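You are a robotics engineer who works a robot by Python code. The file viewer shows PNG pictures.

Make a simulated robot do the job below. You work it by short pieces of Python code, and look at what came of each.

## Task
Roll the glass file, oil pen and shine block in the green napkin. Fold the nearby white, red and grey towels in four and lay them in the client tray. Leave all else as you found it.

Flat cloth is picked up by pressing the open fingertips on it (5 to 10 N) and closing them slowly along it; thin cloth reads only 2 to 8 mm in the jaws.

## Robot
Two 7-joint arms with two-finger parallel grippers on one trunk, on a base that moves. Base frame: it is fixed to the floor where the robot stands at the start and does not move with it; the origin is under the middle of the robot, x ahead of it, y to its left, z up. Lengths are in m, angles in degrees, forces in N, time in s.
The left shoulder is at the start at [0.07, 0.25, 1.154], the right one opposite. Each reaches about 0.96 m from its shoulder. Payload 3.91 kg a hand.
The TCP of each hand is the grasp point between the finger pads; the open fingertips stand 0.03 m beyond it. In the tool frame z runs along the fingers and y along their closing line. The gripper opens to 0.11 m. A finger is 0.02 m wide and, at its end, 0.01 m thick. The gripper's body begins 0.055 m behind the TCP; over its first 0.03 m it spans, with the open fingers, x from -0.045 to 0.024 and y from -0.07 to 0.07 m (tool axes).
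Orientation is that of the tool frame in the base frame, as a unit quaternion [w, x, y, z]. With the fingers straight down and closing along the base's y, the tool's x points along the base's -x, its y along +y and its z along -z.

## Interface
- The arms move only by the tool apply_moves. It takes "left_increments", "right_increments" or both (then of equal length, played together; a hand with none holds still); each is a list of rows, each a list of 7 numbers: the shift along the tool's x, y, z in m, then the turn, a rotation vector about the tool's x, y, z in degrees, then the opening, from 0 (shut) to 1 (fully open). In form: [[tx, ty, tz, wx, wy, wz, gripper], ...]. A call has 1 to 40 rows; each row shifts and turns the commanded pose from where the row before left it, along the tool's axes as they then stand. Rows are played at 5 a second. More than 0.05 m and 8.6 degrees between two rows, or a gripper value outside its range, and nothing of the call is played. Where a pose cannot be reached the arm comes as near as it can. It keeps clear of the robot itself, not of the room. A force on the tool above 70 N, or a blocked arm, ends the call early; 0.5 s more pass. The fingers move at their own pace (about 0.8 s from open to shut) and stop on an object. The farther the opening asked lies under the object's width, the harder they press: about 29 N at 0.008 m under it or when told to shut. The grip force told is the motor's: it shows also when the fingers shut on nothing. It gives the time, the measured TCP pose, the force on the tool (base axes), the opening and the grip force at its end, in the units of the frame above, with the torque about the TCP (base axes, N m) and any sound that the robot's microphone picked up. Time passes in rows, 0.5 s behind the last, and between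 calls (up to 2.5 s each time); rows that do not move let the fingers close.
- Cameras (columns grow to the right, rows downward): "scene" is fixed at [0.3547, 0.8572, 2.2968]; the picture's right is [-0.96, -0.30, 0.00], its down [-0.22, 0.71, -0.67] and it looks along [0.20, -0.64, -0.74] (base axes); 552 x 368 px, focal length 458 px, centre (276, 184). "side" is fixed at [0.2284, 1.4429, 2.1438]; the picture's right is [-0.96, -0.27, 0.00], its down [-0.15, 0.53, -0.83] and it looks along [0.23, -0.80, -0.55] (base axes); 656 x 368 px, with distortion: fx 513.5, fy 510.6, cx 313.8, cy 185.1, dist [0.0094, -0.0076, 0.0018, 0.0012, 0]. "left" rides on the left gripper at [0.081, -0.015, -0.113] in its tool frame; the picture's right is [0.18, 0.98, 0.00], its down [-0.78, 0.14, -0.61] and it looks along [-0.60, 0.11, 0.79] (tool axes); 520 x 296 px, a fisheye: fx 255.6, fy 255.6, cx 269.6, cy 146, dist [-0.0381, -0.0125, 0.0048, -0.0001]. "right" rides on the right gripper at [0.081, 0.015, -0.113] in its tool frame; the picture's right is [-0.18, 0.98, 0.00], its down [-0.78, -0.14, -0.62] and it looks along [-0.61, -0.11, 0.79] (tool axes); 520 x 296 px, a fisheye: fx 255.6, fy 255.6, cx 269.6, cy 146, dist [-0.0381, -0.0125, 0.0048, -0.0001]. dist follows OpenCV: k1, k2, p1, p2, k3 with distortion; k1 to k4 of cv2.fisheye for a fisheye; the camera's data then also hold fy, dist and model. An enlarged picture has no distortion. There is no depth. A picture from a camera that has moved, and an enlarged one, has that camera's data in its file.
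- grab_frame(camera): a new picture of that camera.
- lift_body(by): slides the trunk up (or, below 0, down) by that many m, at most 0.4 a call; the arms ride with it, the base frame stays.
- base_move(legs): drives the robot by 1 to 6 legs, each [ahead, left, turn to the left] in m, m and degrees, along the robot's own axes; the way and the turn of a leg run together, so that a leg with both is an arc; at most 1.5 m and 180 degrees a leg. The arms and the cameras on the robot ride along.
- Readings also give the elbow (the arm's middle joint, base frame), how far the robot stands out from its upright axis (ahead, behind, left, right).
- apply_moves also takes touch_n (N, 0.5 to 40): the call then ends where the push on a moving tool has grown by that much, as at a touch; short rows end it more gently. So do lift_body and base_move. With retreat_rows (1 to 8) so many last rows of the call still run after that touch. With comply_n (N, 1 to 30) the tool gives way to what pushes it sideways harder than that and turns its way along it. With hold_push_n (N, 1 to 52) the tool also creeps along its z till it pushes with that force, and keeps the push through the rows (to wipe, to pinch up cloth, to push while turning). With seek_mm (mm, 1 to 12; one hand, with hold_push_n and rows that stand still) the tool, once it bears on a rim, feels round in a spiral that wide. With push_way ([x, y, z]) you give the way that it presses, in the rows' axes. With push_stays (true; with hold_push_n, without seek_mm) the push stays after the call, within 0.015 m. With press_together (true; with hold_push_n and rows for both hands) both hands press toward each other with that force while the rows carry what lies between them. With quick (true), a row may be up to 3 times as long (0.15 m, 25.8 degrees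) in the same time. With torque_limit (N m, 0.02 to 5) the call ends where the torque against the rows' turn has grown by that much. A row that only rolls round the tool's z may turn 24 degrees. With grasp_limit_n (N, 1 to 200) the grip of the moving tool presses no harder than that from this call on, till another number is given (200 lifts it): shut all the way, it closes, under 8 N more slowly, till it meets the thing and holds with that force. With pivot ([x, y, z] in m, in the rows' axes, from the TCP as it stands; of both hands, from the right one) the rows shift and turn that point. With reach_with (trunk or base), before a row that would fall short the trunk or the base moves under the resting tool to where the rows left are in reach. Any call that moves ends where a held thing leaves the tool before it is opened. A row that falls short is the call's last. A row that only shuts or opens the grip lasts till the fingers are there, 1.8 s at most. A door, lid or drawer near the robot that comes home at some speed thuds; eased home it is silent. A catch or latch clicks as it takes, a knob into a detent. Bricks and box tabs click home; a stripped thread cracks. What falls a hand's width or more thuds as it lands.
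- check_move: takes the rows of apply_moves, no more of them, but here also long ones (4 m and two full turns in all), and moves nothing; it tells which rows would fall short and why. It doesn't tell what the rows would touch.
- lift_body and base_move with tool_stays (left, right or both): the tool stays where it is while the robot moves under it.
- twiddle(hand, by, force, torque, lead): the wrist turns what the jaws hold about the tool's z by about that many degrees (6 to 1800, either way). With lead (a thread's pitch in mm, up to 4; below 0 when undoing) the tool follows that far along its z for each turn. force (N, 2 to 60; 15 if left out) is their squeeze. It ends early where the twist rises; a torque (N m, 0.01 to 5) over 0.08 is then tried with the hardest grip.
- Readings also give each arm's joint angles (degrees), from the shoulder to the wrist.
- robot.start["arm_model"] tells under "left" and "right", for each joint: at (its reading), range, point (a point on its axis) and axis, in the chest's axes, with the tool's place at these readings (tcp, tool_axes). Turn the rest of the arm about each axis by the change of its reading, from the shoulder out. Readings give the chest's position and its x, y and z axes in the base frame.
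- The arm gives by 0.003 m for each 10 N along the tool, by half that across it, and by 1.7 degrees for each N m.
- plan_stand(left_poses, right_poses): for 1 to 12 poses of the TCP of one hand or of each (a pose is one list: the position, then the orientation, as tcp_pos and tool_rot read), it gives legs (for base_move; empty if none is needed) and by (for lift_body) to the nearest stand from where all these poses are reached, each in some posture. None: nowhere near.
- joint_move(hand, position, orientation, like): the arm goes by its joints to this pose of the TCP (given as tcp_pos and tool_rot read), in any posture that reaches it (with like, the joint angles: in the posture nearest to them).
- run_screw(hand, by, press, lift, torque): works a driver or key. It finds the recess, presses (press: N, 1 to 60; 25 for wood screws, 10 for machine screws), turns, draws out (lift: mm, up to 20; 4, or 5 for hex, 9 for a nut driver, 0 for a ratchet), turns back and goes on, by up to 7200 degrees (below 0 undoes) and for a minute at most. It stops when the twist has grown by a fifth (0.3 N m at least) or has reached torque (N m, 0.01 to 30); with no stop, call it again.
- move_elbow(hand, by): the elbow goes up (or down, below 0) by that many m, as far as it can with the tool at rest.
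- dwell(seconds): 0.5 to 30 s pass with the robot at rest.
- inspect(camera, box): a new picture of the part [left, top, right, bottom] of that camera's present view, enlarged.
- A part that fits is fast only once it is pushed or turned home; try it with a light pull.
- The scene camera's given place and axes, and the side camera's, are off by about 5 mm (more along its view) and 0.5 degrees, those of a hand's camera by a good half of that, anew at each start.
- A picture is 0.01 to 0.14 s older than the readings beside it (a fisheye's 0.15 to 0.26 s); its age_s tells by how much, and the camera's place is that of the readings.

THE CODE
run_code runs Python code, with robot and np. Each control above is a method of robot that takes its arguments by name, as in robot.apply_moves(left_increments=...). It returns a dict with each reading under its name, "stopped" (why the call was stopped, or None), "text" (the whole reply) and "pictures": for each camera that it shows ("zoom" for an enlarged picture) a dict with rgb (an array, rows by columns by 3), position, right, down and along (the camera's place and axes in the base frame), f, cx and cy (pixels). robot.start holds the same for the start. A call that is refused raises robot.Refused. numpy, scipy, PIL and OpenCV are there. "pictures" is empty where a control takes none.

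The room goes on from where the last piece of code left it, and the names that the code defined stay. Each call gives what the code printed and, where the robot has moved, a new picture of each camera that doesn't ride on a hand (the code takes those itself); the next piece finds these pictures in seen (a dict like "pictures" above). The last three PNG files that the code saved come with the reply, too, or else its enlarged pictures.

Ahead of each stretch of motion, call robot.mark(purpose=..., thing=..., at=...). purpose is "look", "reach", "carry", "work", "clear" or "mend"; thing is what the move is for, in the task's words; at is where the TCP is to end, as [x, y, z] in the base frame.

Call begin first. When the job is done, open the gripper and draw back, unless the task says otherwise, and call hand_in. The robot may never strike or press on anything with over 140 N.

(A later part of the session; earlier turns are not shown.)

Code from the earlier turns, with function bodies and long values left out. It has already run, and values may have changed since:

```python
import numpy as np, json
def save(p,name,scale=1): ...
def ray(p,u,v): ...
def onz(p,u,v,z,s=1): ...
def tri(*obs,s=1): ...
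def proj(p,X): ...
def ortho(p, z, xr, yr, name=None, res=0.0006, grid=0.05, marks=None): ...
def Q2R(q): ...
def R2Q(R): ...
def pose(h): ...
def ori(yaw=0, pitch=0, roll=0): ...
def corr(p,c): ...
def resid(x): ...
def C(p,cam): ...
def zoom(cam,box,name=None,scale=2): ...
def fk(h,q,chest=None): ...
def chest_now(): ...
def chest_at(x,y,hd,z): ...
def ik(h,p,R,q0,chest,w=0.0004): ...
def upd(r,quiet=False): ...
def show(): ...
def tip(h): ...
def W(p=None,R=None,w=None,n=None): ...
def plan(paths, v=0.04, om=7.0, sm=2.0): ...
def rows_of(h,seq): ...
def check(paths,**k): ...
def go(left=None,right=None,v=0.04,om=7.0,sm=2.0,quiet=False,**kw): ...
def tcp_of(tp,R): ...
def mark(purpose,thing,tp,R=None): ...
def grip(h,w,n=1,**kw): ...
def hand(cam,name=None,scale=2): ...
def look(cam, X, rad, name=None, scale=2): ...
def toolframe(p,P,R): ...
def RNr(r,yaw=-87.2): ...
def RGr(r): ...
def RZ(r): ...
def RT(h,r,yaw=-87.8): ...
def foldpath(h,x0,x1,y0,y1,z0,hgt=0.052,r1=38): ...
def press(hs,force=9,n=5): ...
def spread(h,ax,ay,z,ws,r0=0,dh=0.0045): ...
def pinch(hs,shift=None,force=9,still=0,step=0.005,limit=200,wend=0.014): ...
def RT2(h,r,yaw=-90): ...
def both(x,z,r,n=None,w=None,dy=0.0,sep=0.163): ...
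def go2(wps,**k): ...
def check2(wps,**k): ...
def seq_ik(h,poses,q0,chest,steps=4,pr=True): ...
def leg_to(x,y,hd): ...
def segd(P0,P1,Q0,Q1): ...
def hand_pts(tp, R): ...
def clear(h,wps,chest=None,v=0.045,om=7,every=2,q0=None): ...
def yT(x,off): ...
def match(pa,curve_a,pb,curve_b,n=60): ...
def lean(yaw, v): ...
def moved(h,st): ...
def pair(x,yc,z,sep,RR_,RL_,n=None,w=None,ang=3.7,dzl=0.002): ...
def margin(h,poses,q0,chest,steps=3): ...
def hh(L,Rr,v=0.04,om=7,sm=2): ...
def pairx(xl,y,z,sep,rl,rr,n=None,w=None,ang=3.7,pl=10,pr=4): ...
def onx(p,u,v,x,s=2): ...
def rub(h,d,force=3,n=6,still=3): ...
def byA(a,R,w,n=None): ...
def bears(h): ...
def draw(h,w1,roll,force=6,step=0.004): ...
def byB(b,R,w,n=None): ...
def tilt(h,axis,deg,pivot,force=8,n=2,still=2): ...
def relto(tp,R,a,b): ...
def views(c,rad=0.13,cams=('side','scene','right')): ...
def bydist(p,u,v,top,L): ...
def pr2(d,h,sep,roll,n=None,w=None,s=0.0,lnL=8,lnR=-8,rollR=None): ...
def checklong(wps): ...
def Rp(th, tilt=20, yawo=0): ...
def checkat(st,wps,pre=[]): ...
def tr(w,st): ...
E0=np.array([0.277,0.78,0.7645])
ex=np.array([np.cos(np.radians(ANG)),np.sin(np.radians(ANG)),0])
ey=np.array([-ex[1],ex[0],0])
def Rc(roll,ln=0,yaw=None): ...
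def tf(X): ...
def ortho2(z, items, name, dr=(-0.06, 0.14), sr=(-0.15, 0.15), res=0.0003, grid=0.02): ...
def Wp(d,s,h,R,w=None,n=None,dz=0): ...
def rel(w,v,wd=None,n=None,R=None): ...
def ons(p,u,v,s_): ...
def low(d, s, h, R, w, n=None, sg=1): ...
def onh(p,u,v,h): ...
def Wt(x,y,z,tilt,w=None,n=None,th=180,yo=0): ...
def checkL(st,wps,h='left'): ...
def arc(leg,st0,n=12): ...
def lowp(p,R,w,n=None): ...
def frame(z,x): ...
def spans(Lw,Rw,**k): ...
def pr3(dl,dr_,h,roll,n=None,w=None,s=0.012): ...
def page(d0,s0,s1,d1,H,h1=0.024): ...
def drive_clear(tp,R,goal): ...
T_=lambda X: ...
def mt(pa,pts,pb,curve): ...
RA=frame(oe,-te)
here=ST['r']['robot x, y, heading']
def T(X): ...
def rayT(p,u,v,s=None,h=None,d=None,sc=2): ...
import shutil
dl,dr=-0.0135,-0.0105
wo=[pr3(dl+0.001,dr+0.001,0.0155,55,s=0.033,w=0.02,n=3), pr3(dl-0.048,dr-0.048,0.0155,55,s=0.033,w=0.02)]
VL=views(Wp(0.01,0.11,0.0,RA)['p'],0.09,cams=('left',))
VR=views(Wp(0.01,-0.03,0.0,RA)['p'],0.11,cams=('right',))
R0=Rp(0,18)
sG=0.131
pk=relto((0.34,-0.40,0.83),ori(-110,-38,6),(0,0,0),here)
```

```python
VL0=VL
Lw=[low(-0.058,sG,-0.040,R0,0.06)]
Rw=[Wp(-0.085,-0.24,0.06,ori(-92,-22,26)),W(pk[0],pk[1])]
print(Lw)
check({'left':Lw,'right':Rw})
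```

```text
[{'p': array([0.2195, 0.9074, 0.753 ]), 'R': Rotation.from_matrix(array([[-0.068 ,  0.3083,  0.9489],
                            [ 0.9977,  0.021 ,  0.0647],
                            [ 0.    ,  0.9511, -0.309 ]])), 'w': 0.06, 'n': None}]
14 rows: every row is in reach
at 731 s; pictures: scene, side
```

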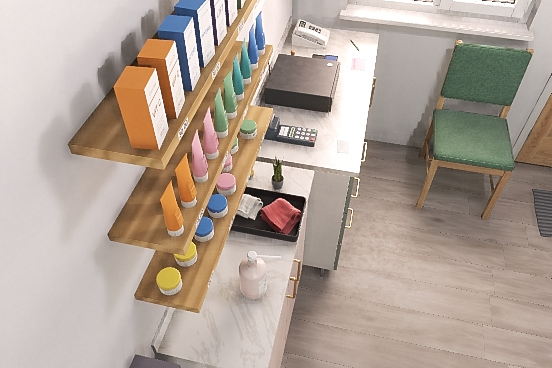

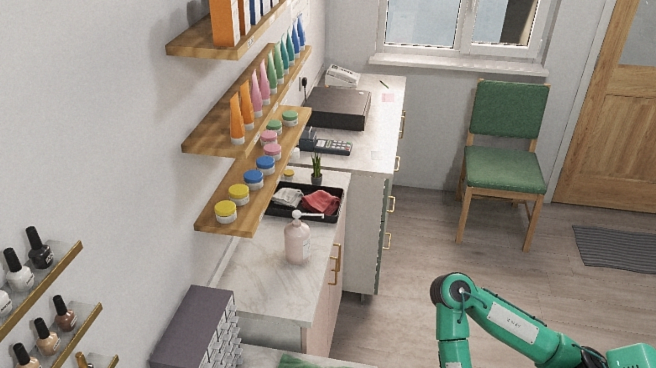

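```python
mark('reach','grey towel',Lw[0]['p'],R0)
go(left=Lw,right=Rw)
VL=views(Wp(0.0,0.11,0.0,RA)['p'],0.09,cams=('left',))
```

```text
t 734.6 stopped None base [-0.3341, 0.6686, 6.0] chest z 0.9701
left tip [0.2193 0.9075 0.7531] z [ 0.95  0.06 -0.31] y [0.31 0.02 0.95] F [0.8, 0.3, 0.0] w 0.0611 gf 0.0 q [68.6, 51.9, -96.1, 135.0, -8.3, -81.3, 3.9] elb [-0.0781, 1.251, 0.8731]
right tip [0.0465 0.3067 0.8279] z [ 0.25  0.58 -0.78] y [ 0.95 -0.3   0.08] F [0.3, -0.2, 0.0] w 0.0198 gf 0.0 q [130.6, 118.7, -110.8, 134.6, -67.5, 83.5, -45.4] elb [-0.3249, 0.056, 0.8512]
  > left joints allow a turn about the tool's z of: [210.0, -260.0]
  > right joints allow a turn about the tool's z of: [220.0, -130.0]
at 735 s; pictures: scene, side, a.png
```

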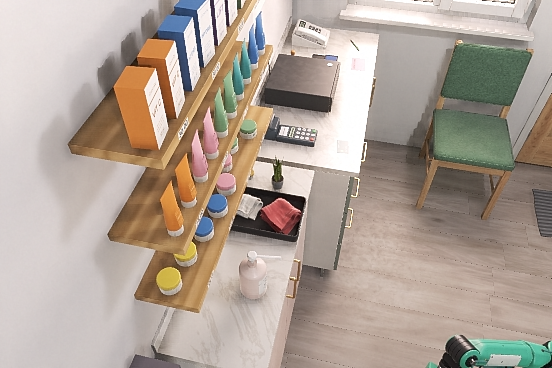

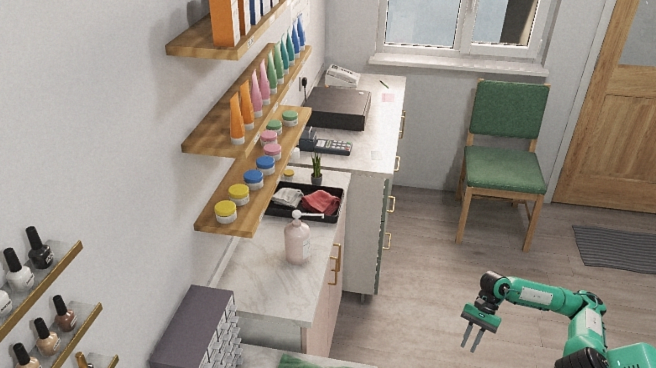

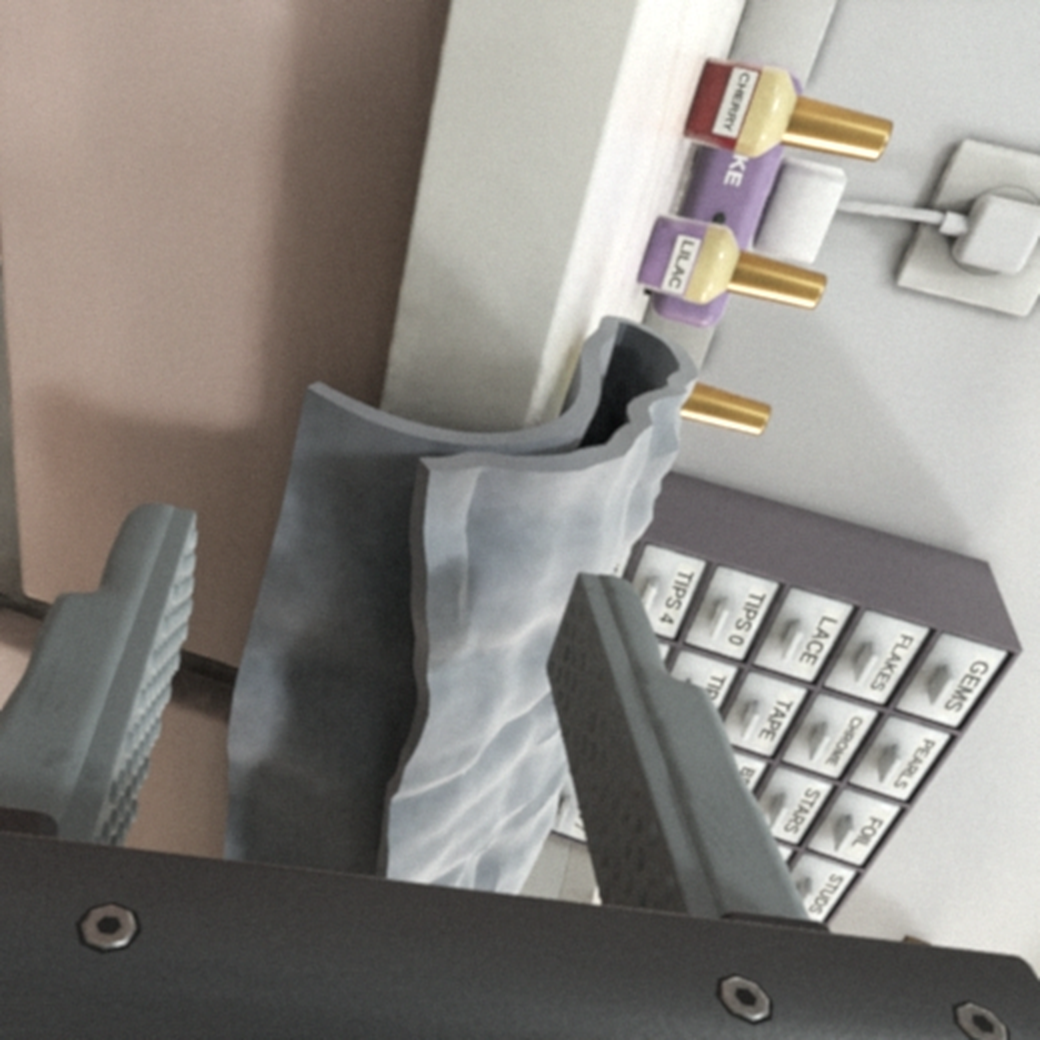

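```python
X,r=tri((VL['left'],314,386),(VL0['left'],277,372),s=2); print('hem',T(X),r)
X,r=tri((VL['left'],424,463),(VL0['left'],343,466),s=2); print('top',T(X),r)
X,r=tri((VL['left'],610,320),(VL0['left'],685,335),s=2); print('loop',T(X),r)
print(page(-0.0045,0.131,-0.08,-0.005,0.097,0.028))
```

```text
hem [-0.0215  0.1485 -0.0352] [0.0011, 0.0011]
top [-0.0347  0.1462 -0.01  ] [0.0011, 0.0011]
loop [0.0614 0.1531 0.0077] [0.001, 0.001]
[{'p': array([0.2651, 0.9053, 0.7997]), 'R': Rotation.from_matrix(array([[ 0.0255,  0.2984,  0.9541],
                            [ 0.955 , -0.2894,  0.065 ],
                            [ 0.2955,  0.9095, -0.2924]])), 'w': None, 'n': None}, {'p': array([0.2677, 0.8859, 0.8294]), 'R': Rotation.from_matrix(array([[ 0.0883,  0.1997,  0.9759],
                            [ 0.7509, -0.6571,  0.0665],
                            [ 0.6545,  0.7269, -0.2079]])), 'w': None, 'n': None}, {'p': array([0.2712, 0.8499, 0.8535]), 'R': Rotation.from_matrix(array([[ 0.0747,  0.0996,  0.9922],
                            [ 0.3479, -0.9351,  0.0676],
                            [ 0.9345,  0.3401, -0.1045]])), 'w': None, 'n': None}, {'p': array([0.2745, 0.8054, 0.8635]), 'R': Rotation.from_matrix(array([[ 0.0612,  0.0601,  0.9963],
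                            [-0.1353, -0.9885,  0.0679],
                            [ 0.9889, -0.139 , -0.0523]])), 'w': None, 'n': None}, {'p': array([0.2771, 0.7609, 0.8579]), 'R': Rotation.from_matrix(array([[ 0.1102,  0.0058,  0.9939],
                            [-0.5674, -0.8207,  0.0678],
                            [ 0.816 , -0.5714, -0.0872]])), 'w': None, 'n': None}, {'p': array([0.2784, 0.7271, 0.8403]), 'R': Rotation.from_matrix(array([[ 0.1455, -0.116 ,  0.9825],
                            [-0.8581, -0.5091,  0.067 ],
                            [ 0.4924, -0.8529, -0.1736]])), 'w': None, 'n': None}, {'p': array([0.2785, 0.7076, 0.8176]), 'R': Rotation.from_matrix(array([[ 0.1118, -0.2425,  0.9637],
                            [-0.9795, -0.1906,  0.0657],
                            [ 0.1677, -0.9513, -0.2588]])), 'w': None, 'n': None}, {'p': array([0.2775, 0.6998, 0.7925]), 'R': Rotation.from_matrix(array([[ 0.068 , -0.275 ,  0.959 ],
                            [-0.9977, -0.0187,  0.0654],
                            [ 0.    , -0.9613, -0.2756]])), 'w': None, 'n': None}]
at 735 s; pictures: none, as the robot has not moved
```

```python
sG=0.134
Lw=[low(-0.035,sG,-0.047,R0,0.072),low(-0.003,sG,-0.046,R0,0.072),low(-0.004,sG,-0.040,R0,0.068),low(-0.012,sG,-0.026,R0,0.055),low(-0.017,sG,-0.012,R0,0.04),low(-0.014,sG,-0.003,R0,0.024)]
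check({'left':Lw})
mark('reach','grey towel',Lw[-1]['p'],R0)
go(left=Lw,v=0.012)
VL=views(Wp(0.0,0.11,0.0,RA)['p'],0.07,cams=('left',))
```

```text
5 rows: every row is in reach
t 737.0 stopped None base [-0.3341, 0.6686, 6.0] chest z 0.9692
left tip [0.257  0.9129 0.7731] z [ 0.95  0.06 -0.31] y [0.31 0.03 0.95] F [0.6, -0.1, -0.2] w 0.0238 gf 0.0 q [72.1, 51.3, -93.4, 130.7, -2.5, -77.3, 2.4] elb [-0.0679, 1.249, 0.887]
right tip [0.0466 0.3066 0.8279] z [ 0.25  0.58 -0.78] y [ 0.95 -0.3   0.08] F [0.3, -0.2, 0.1] w 0.0198 gf 0.0 q [130.6, 118.7, -110.7, 134.5, -67.4, 83.6, -45.3] elb [-0.325, 0.056, 0.8501]
  > left joints allow a turn about the tool's z of: [210.0, -260.0]
at 737 s; pictures: scene, side, a.png
```

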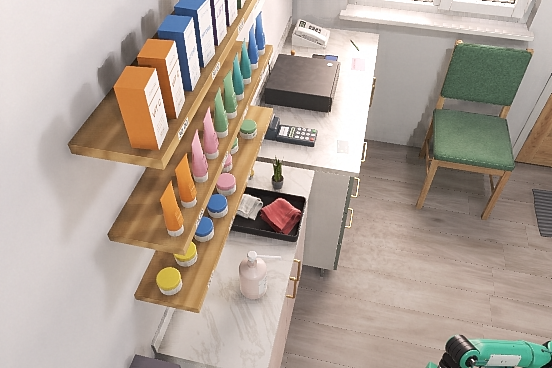

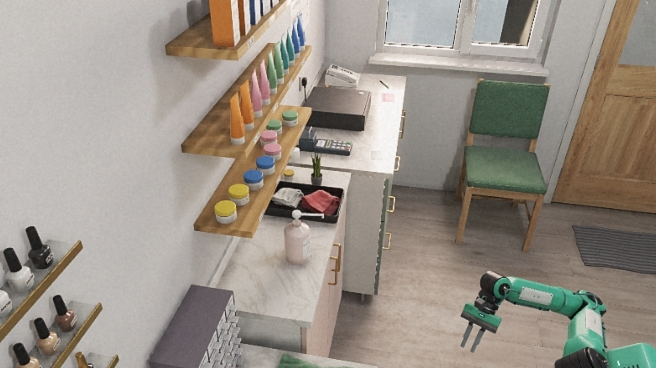

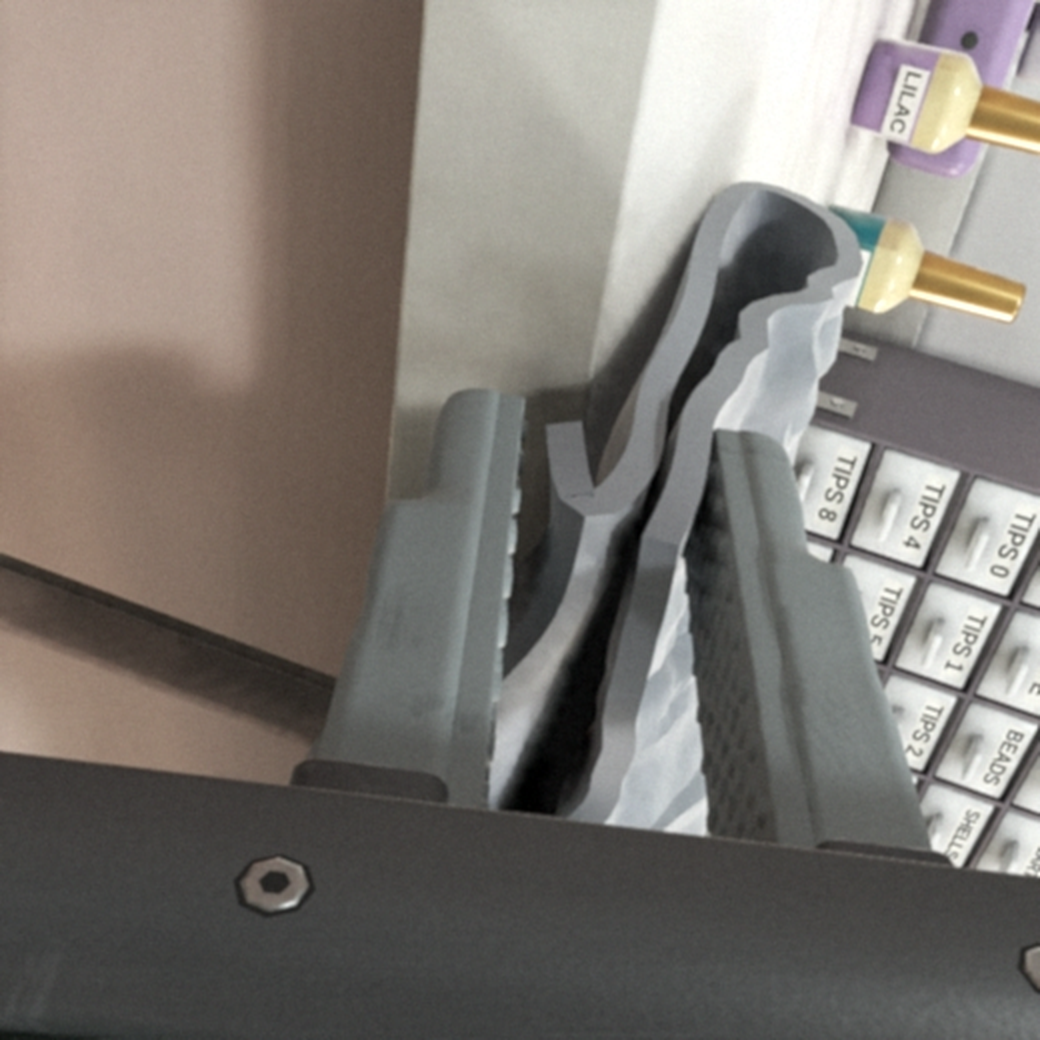

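```python
Lw=[low(-0.034,sG,-0.003,R0,0.03)]
mark('mend','grey towel',Lw[-1]['p'],R0)
go(left=Lw,v=0.005)
VL=views(Wp(0.0,0.11,0.0,RA)['p'],0.07,cams=('left',))
```

```text
t 738.5 stopped None base [-0.3341, 0.6686, 6.0] chest z 0.9692
left tip [0.2391 0.9118 0.7752] z [ 0.95  0.07 -0.31] y [0.31 0.02 0.95] F [0.5, 0.0, 0.3] w 0.0299 gf 0.1 q [71.5, 52.0, -93.7, 133.5, -3.6, -79.7, 1.9] elb [-0.073, 1.252, 0.8849]
right tip [0.0466 0.3066 0.8278] z [ 0.25  0.58 -0.78] y [ 0.95 -0.3   0.08] F [0.2, -0.2, 0.0] w 0.0198 gf 0.0 q [130.6, 118.7, -110.7, 134.5, -67.4, 83.6, -45.3] elb [-0.325, 0.056, 0.8501]
  > left joints allow a turn about the tool's z of: [210.0, -260.0]
at 739 s; pictures: scene, side, a.png
```

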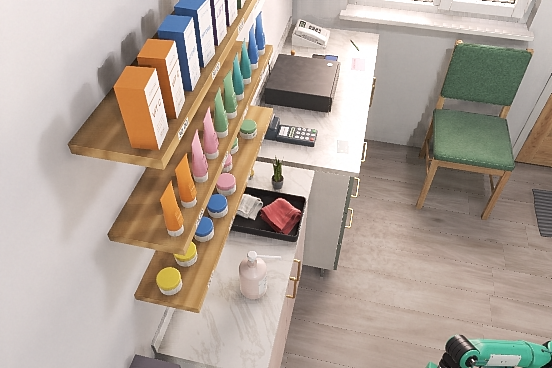

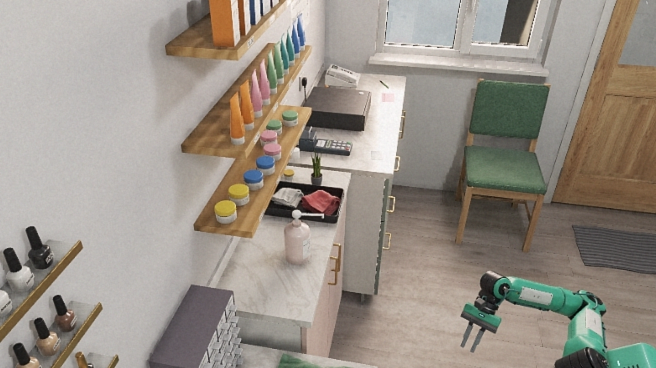

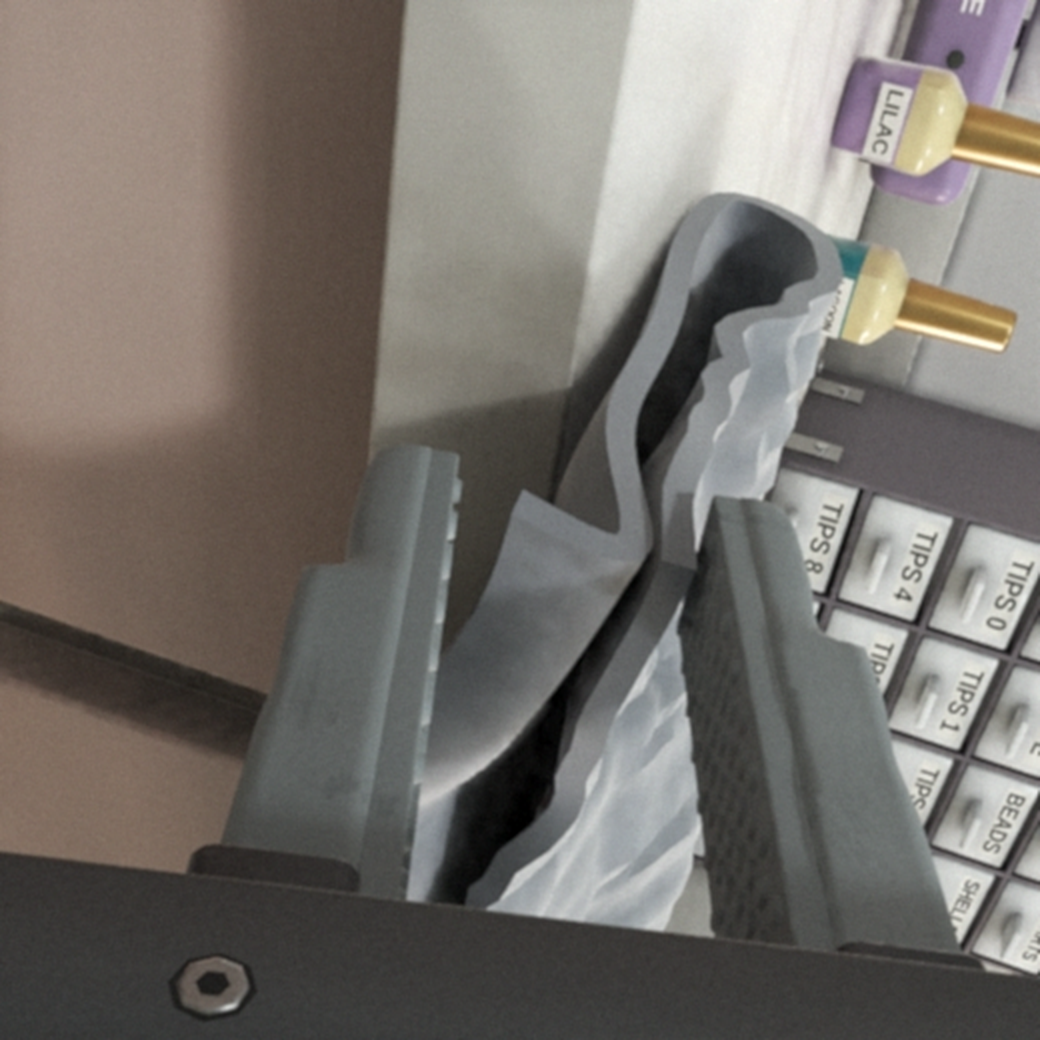

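```python
Rn=pose('left')[1]; tp=tip('left')
def inT(X): return np.round(Rn.inv().apply(np.array(X)-tp),4)
def unT(q): return E0+ex*q[0]+ey*q[1]+np.array([0,0,q[2]])
for nm,uv in [('flap corner',(522,492)),('crease',(635,545)),('top corner',(678,565)),('edge',(625,420)),('flap on pad',(445,650))]:
    print(nm,[(rayT(VL['left'],*uv,s=s_).tolist(),inT(unT(rayT(VL['left'],*uv,s=s_))).tolist()) for s_ in ((0.144,0.148) if nm!='flap on pad' else (0.124,0.128))])
V4=views(unT([-0.035,0.14,0.008]),0.03,cams=('left',))
```

```text
flap corner [([-0.0417, 0.144, 0.0078], [0.0099, -0.0069, -0.0113]), ([-0.0489, 0.148, 0.0097], [0.0139, -0.0073, -0.0187])]
crease [([-0.0453, 0.144, 0.0223], [0.01, 0.0058, -0.0193]), ([-0.0523, 0.148, 0.0234], [0.014, 0.0046, -0.0262])]
top corner [([-0.0466, 0.144, 0.0276], [0.01, 0.0104, -0.0221]), ([-0.0535, 0.148, 0.0284], [0.014, 0.009, -0.0289])]
edge [([-0.0157, 0.144, 0.0126], [0.01, 0.0058, 0.0119]), ([-0.0244, 0.148, 0.0143], [0.014, 0.0047, 0.0031])]
flap on pad [([-0.0478, 0.124, 0.0034], [-0.0101, -0.0129, -0.0158]), ([-0.0531, 0.128, 0.0051], [-0.0061, -0.0129, -0.0213])]
at 739 s; pictures: a.png
```

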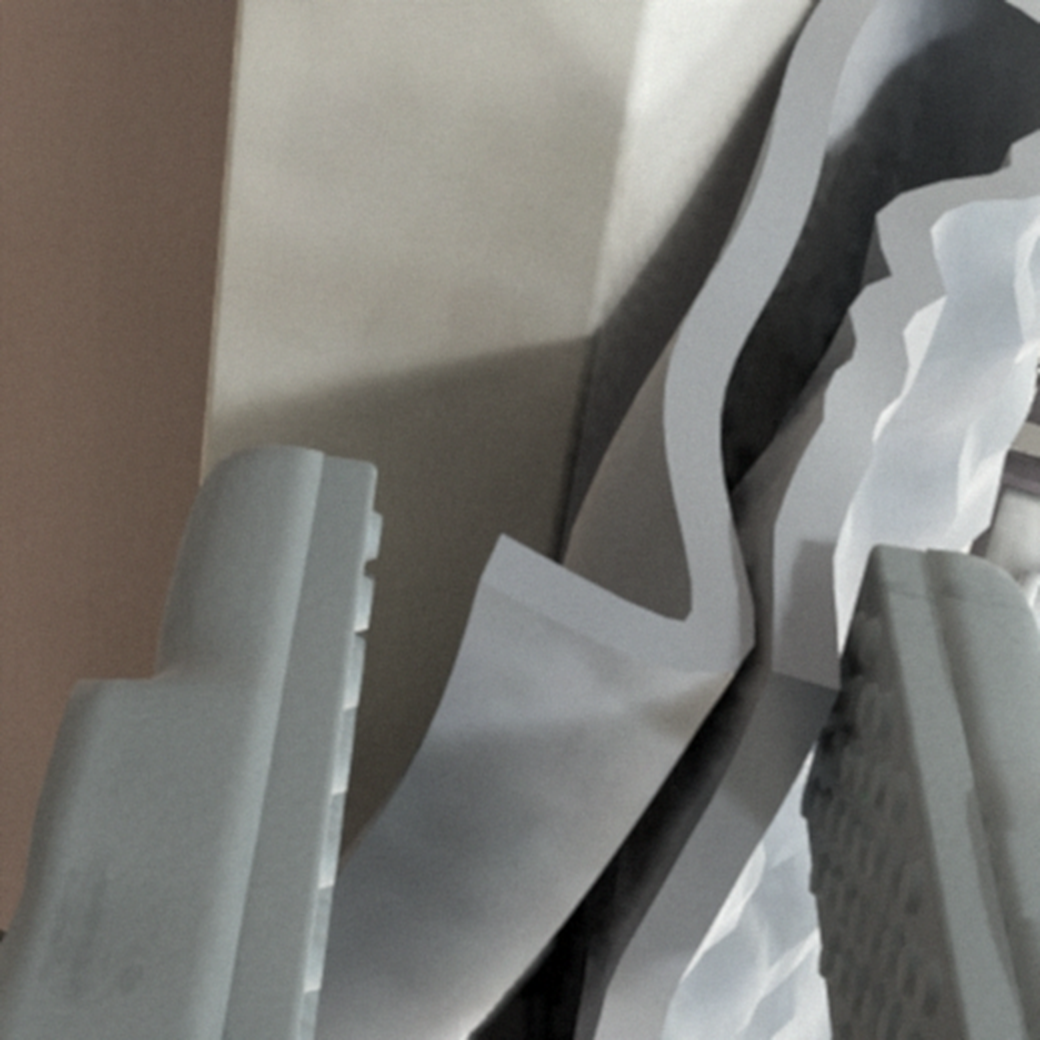

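```python
R1=Rp(0,10)
Lw=[low(-0.044,sG,-0.001,R1,0.026)]
check({'left':Lw})
mark('mend','grey towel',Lw[-1]['p'],R1)
go(left=Lw,v=0.004)
VL=views(unT([-0.035,0.14,0.008]),0.04,cams=('left',))
```

```text
4 rows: every row is in reach
t 740.1 stopped None base [-0.3341, 0.6686, 6.0] chest z 0.9692
left tip [0.2259 0.9109 0.7768] z [ 0.98  0.07 -0.17] y [0.17 0.01 0.99] F [0.2, 0.1, 0.2] w 0.0259 gf 0.1 q [67.2, 52.2, -95.8, 134.6, -18.2, -81.7, 5.3] elb [-0.082, 1.252, 0.8669]
right tip [0.0466 0.3066 0.8279] z [ 0.25  0.58 -0.78] y [ 0.95 -0.3   0.08] F [0.2, -0.2, 0.0] w 0.0198 gf 0.1 q [130.6, 118.6, -110.7, 134.5, -67.4, 83.6, -45.3] elb [-0.325, 0.056, 0.8501]
  > left joints allow a turn about the tool's z of: [210.0, -260.0]
at 740 s; pictures: scene, side, a.png
```

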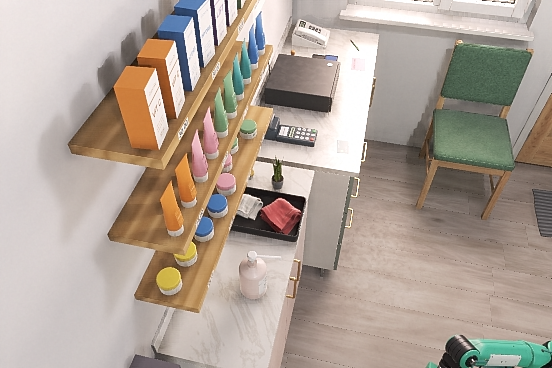

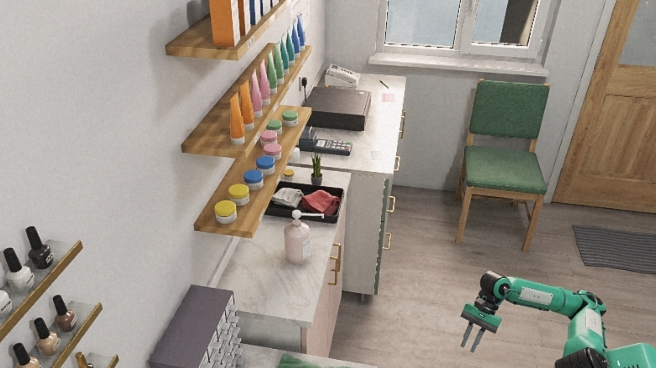

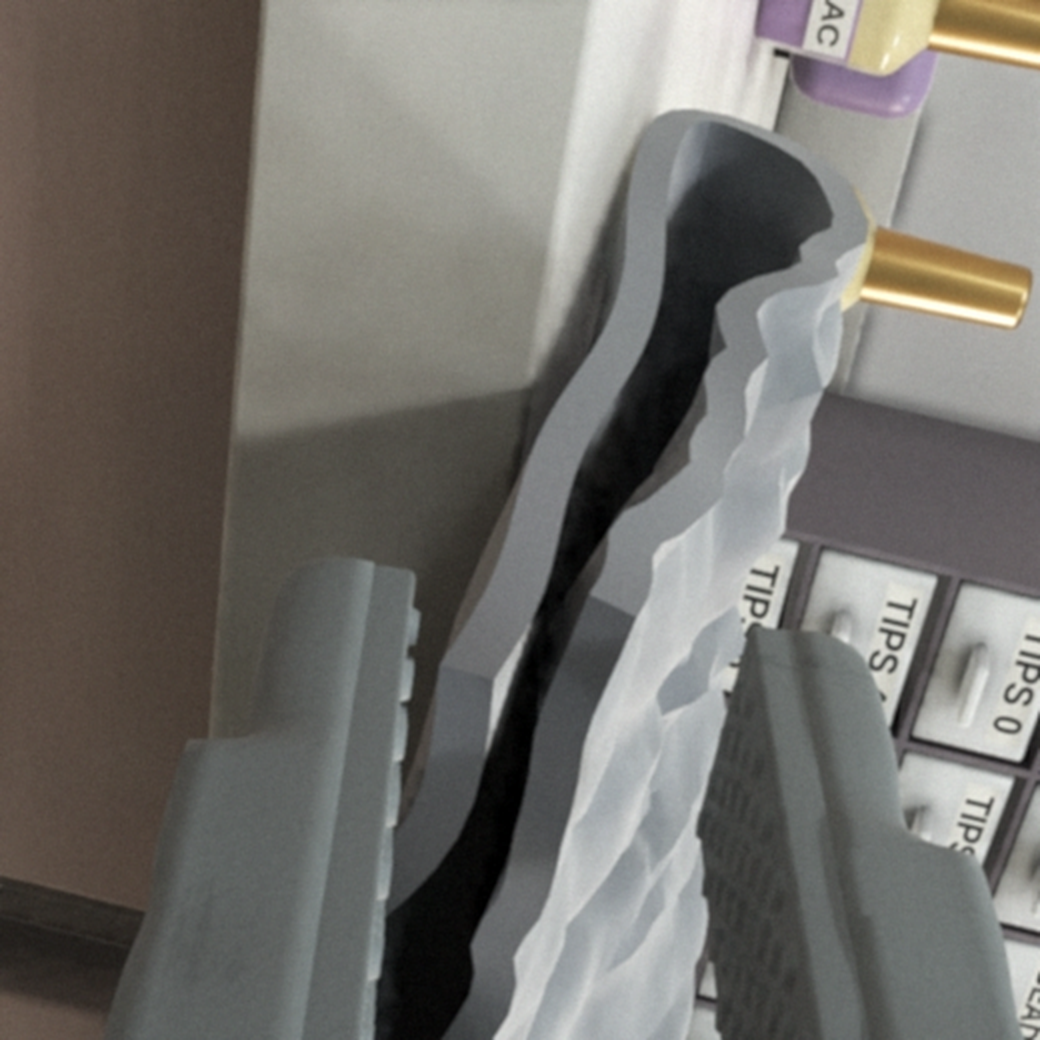

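```python
R2=Rp(0,3)
Lw=[low(-0.036,sG,-0.001,R2,0.026),low(-0.014,sG,-0.001,R2,0.024)]
check({'left':Lw})
mark('reach','grey towel',Lw[-1]['p'],R2)
go(left=Lw,v=0.006)
VL=views(unT([-0.025,0.14,0.008]),0.05,cams=('left',))
```

```text
4 rows: every row is in reach
t 741.8 stopped None base [-0.3341, 0.6686, 6.0] chest z 0.9704
left tip [0.2543 0.9124 0.7755] z [ 1.    0.07 -0.05] y [0.05 0.01 1.  ] F [0.6, -0.3, 0.0] w 0.0229 gf 0.2 q [65.9, 50.5, -96.6, 128.7, -26.8, -79.2, 9.4] elb [-0.0749, 1.244, 0.8578]
right tip [0.0465 0.3066 0.8278] z [ 0.25  0.58 -0.78] y [ 0.95 -0.3   0.08] F [0.2, -0.1, 0.0] w 0.0198 gf 0.2 q [130.5, 118.7, -110.9, 134.6, -67.6, 83.5, -45.4] elb [-0.3259, 0.0559, 0.8509]
  > left joints allow a turn about the tool's z of: [210.0, -260.0]
at 742 s; pictures: scene, side, a.png
```

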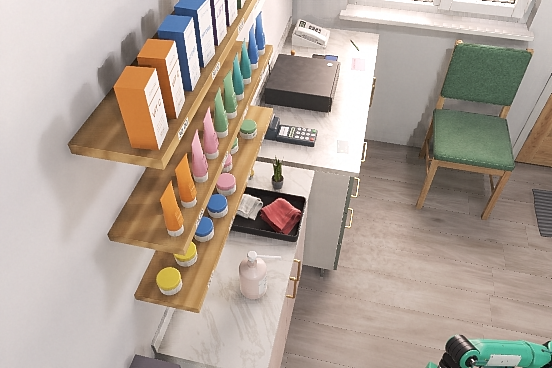

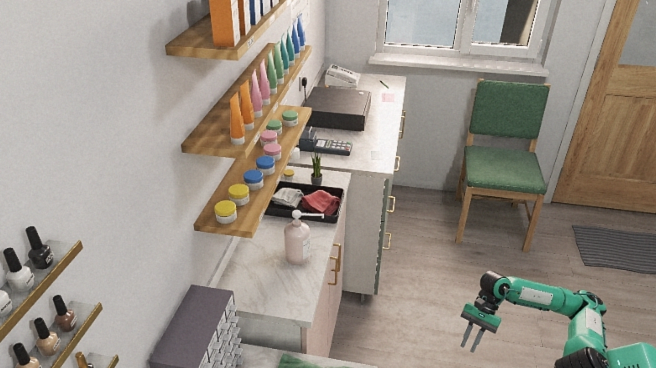

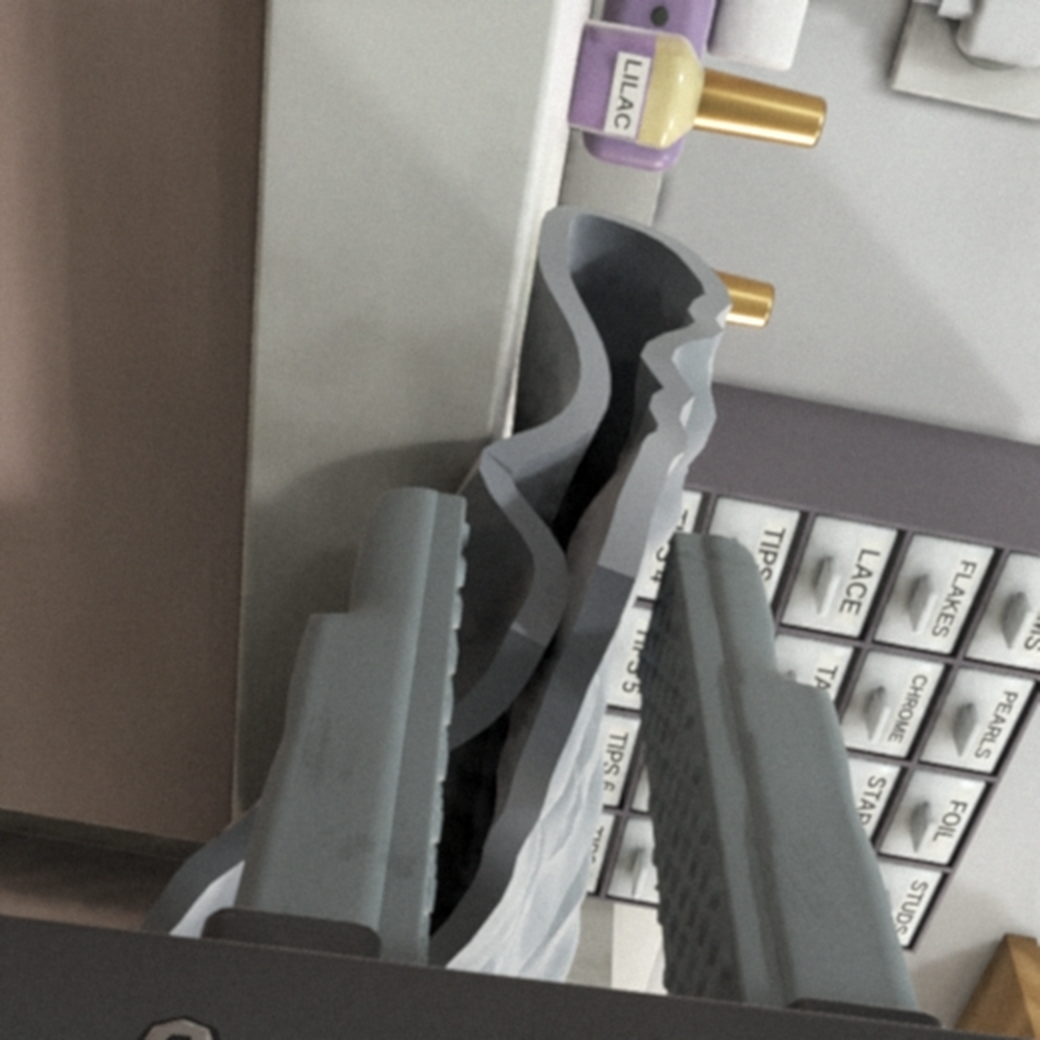

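```python
grip('left',0)
VL=views(unT([-0.025,0.14,0.008]),0.05,cams=('left',))
print(T(tip('left')))
```

```text
t 742.5 stopped None base [-0.3341, 0.6686, 6.0] chest z 0.9704
left tip [0.254  0.9124 0.7755] z [ 1.    0.07 -0.06] y [0.05 0.01 1.  ] F [0.7, -0.3, 0.1] w 0.0049 gf 29.3 q [65.9, 50.5, -96.6, 128.8, -26.7, -79.2, 9.3] elb [-0.075, 1.2449, 0.859]
right tip [0.0466 0.3066 0.8278] z [ 0.25  0.58 -0.78] y [ 0.95 -0.3   0.08] F [0.2, -0.1, 0.0] w 0.0198 gf 0.1 q [130.5, 118.7, -110.9, 134.6, -67.6, 83.5, -45.4] elb [-0.3259, 0.0559, 0.8509]
  > left joints allow a turn about the tool's z of: [210.0, -260.0]
[-0.014   0.1337  0.011 ]
at 743 s; pictures: scene, side, a.png
```

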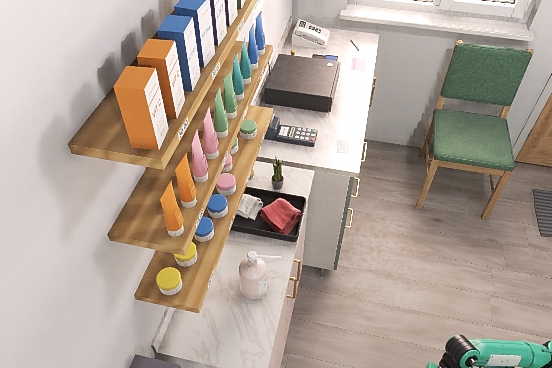

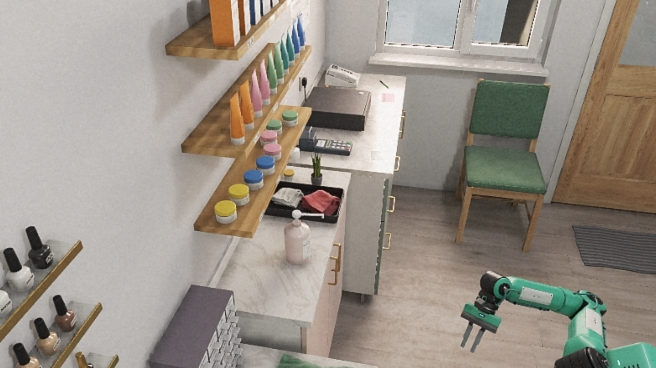

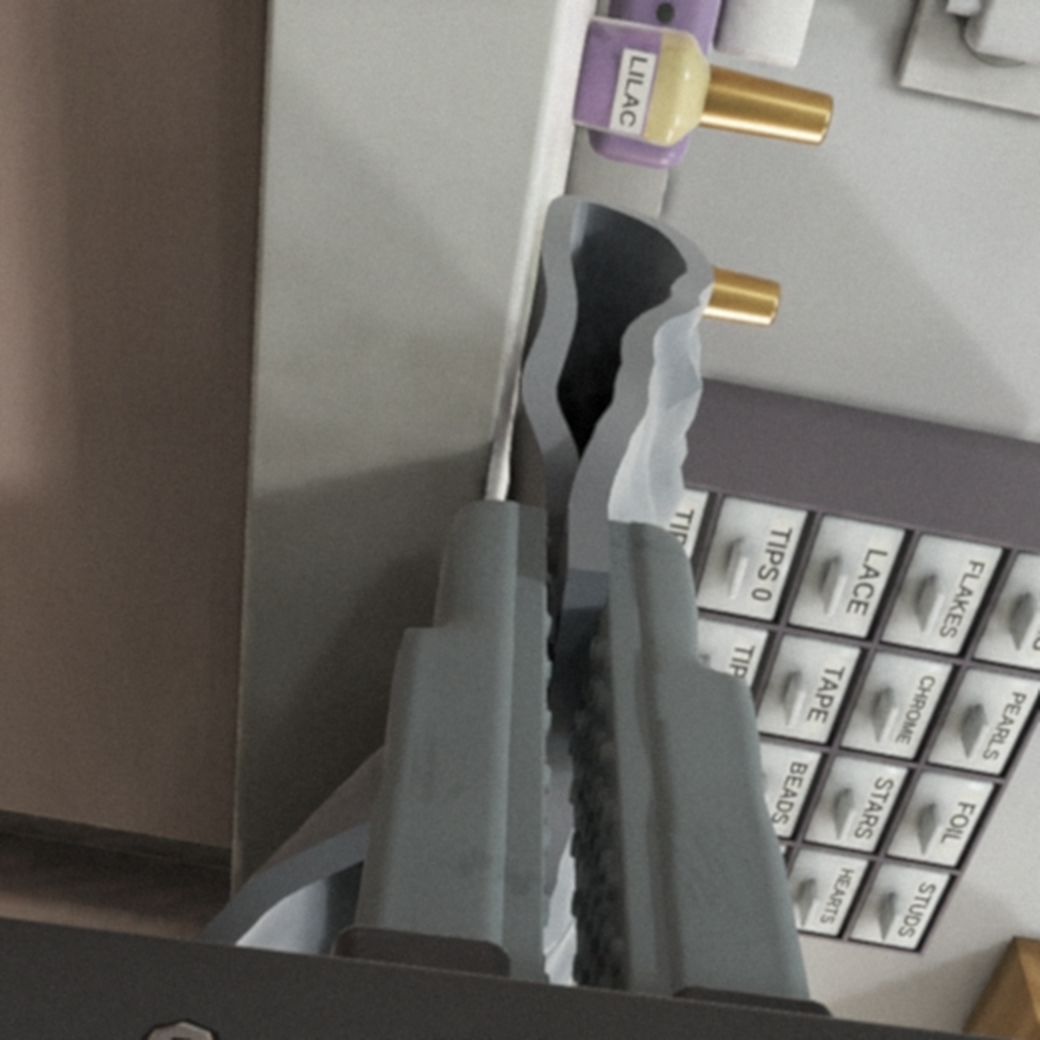

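```python
Rn=pose('left')[1]; tp=tip('left')
def inTray(p,u,v,y0,sc=2):
    o,dd=ray(p,(u+.5)/sc-.5,(v+.5)/sc-.5); o=Rn.inv().apply(o-tp); dd=Rn.inv().apply(dd)
    return np.round(o+dd*(y0-o[1])/dd[1],4)
print([ (s_,inT(unT(rayT(VL['left'],587,570,s=s_)))) for s_ in (0.144,0.147,0.150)])
Pw=page(-0.014,0.134,-0.080,-0.012,0.096,0.03)
check({'left':Pw})
mark('work','grey towel',Pw[-2]['p'],Pw[-2]['R'])
go(left=Pw[:-1],v=0.025,om=7)
VL=views(unT([-0.01,-0.07,0.01]),0.09,cams=('left',))
```

```text
[(0.144, array([ 0.0104,  0.002 , -0.0172])), (0.147, array([ 0.0134,  0.0012, -0.0227])), (0.15, array([ 0.0164,  0.0005, -0.0281]))]
29 rows: every row is in reach
t 748.7 stopped None base [-0.3341, 0.6686, 6.0] chest z 0.9712
left tip [0.2709 0.7064 0.8184] z [ 0.96  0.07 -0.25] y [-0.24 -0.19 -0.95] F [0.7, 0.2, 0.3] w 0.0047 gf 29.2 q [114.0, 2.9, -127.9, 119.1, 26.6, -89.5, -126.1] elb [0.08, 0.9679, 1.1231]
right tip [0.0466 0.3063 0.8277] z [ 0.25  0.58 -0.78] y [ 0.95 -0.3   0.08] F [0.2, -0.2, 0.0] w 0.0198 gf 0.0 q [131.0, 118.8, -111.2, 134.7, -67.8, 83.7, -45.2] elb [-0.325, 0.0559, 0.8501]
  > left joints allow a turn about the tool's z of: [70.0, -330.0]
at 749 s; pictures: scene, side, a.png
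```

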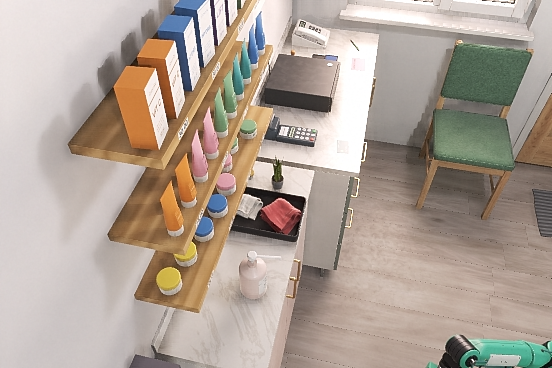

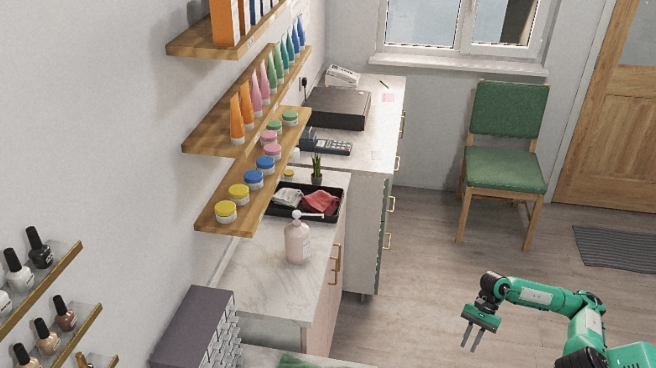

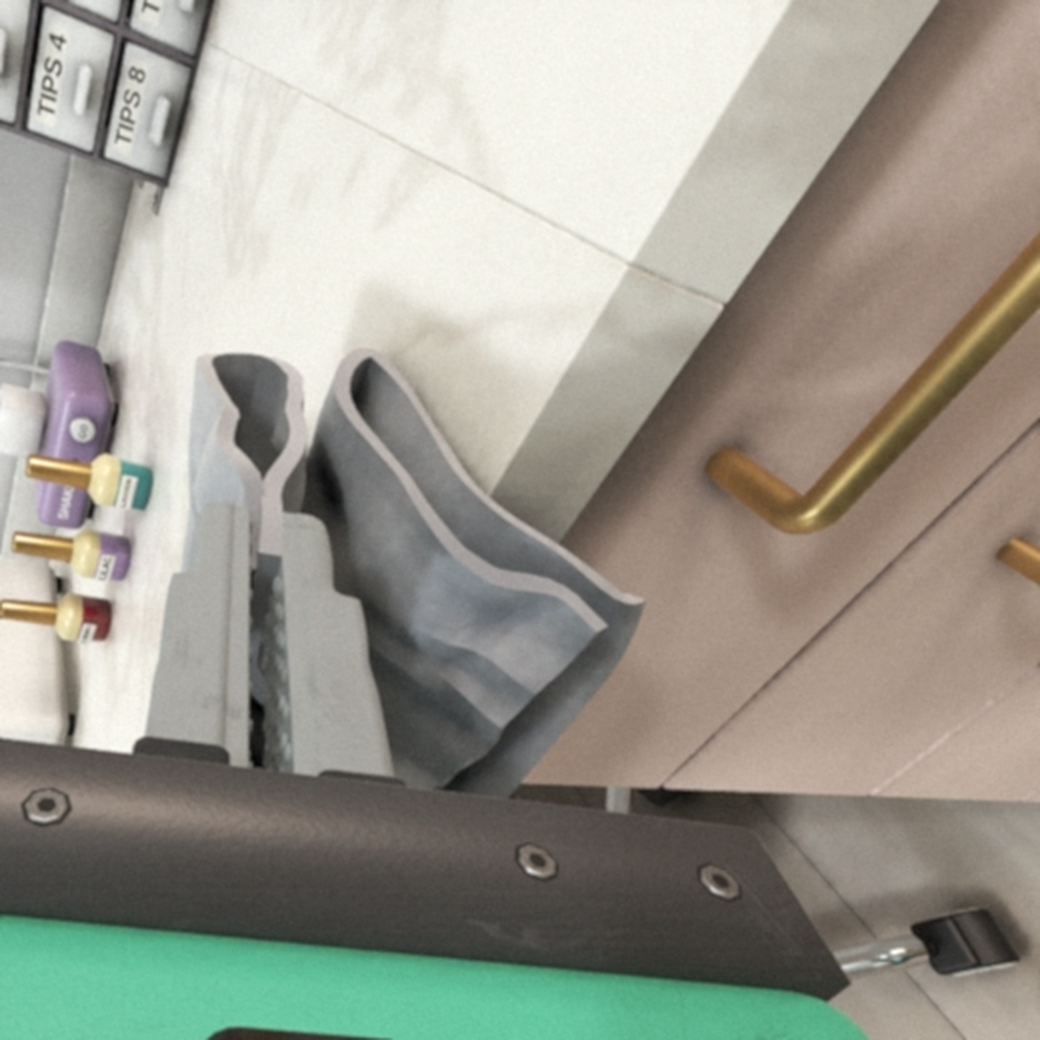

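```python
print('edge cross',rayT(VL['left'],500,505,h=0.002), rayT(VL['left'],520,515,h=0.0), 'loop',rayT(VL['left'],362,352,h=0.006))
for s_ in (-0.084,-0.088,-0.092,-0.096): print(s_,'hem',rayT(VL['left'],642,600,s=s_),'top',rayT(VL['left'],604,627,s=s_),'topbend',rayT(VL['left'],490,572,s=s_),'cross',rayT(VL['left'],490,500,s=s_),'heldloop',rayT(VL['left'],250,355,s=s_))
print(T(tip('left')))
VLa=VL
```

```text
edge cross [-0.013  -0.0949  0.002 ] [-0.018  -0.0959  0.    ] loop [ 0.0695 -0.0962  0.006 ]
-0.084 hem [-0.024  -0.084  -0.0442] top [-0.0389 -0.084  -0.0194] topbend [-0.0243 -0.084   0.0042] cross [ 0.0139 -0.084  -0.0184] heldloop [ 0.0768 -0.084   0.0363]
-0.088 hem [-0.0311 -0.088  -0.0344] top [-0.045  -0.088  -0.0111] topbend [-0.0313 -0.088   0.011 ] cross [ 0.0045 -0.088  -0.0101] heldloop [ 0.0636 -0.088   0.0412]
-0.092 hem [-0.0382 -0.092  -0.0246] top [-0.0512 -0.092  -0.0028] topbend [-0.0384 -0.092   0.0179] cross [-0.0049 -0.092  -0.0019] heldloop [ 0.0505 -0.092   0.0462]
-0.096 hem [-0.0452 -0.096  -0.0149] top [-0.0574 -0.096   0.0055] topbend [-0.0455 -0.096   0.0248] cross [-0.0142 -0.096   0.0063] heldloop [ 0.0373 -0.096   0.0511]
[-0.0111 -0.073   0.0539]
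at 749 s; pictures: none, as the robot has not moved
```

```python
r=robot.dwell(seconds=1.5); upd(r)
VL=views(unT([-0.01,-0.07,0.01]),0.09,cams=('left',))
import cv2
a=VLa['left']['rgb'].astype(np.float32).mean(2); b=VL['left']['rgb'].astype(np.float32).mean(2)
print(a.shape)
for (u,v) in [(640,600),(604,627),(362,352),(720,465)]:
    u//=2;v//=2
    print((u,v),cv2.phaseCorrelate(a[v-24:v+24,u-24:u+24],b[v-24:v+24,u-24:u+24]))
hand('right','b.png')
```

```text
t 750.4 stopped None base [-0.3341, 0.6686, 6.0] chest z 0.9712
left tip [0.2712 0.7067 0.8187] z [ 0.97  0.07 -0.25] y [-0.24 -0.19 -0.95] F [0.6, 0.1, 0.6] w 0.0047 gf 29.0 q [114.0, 3.0, -127.8, 119.1, 26.5, -89.5, -126.0] elb [0.08, 0.9679, 1.1231]
right tip [0.0466 0.3063 0.8277] z [ 0.25  0.58 -0.78] y [ 0.95 -0.3   0.08] F [0.3, -0.2, -0.1] w 0.0198 gf 0.1 q [131.0, 118.9, -111.2, 134.7, -67.8, 83.7, -45.2] elb [-0.325, 0.0559, 0.8501]
(520, 520)
(320, 300) ((0.5229166958028841, -1.0495272033160639), 1.1607527695596218)
(302, 313) ((0.554998805124022, -1.6001775280491906), 0.9674497081173791)
(181, 176) ((-0.3599437336433233, -0.7624491628010368), 0.7099141805536218)
(360, 232) ((0.2100217797923456, -0.38226638699553916), 0.7907981843584113)
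at 750 s; pictures: scene, side, a.png, b.png
```

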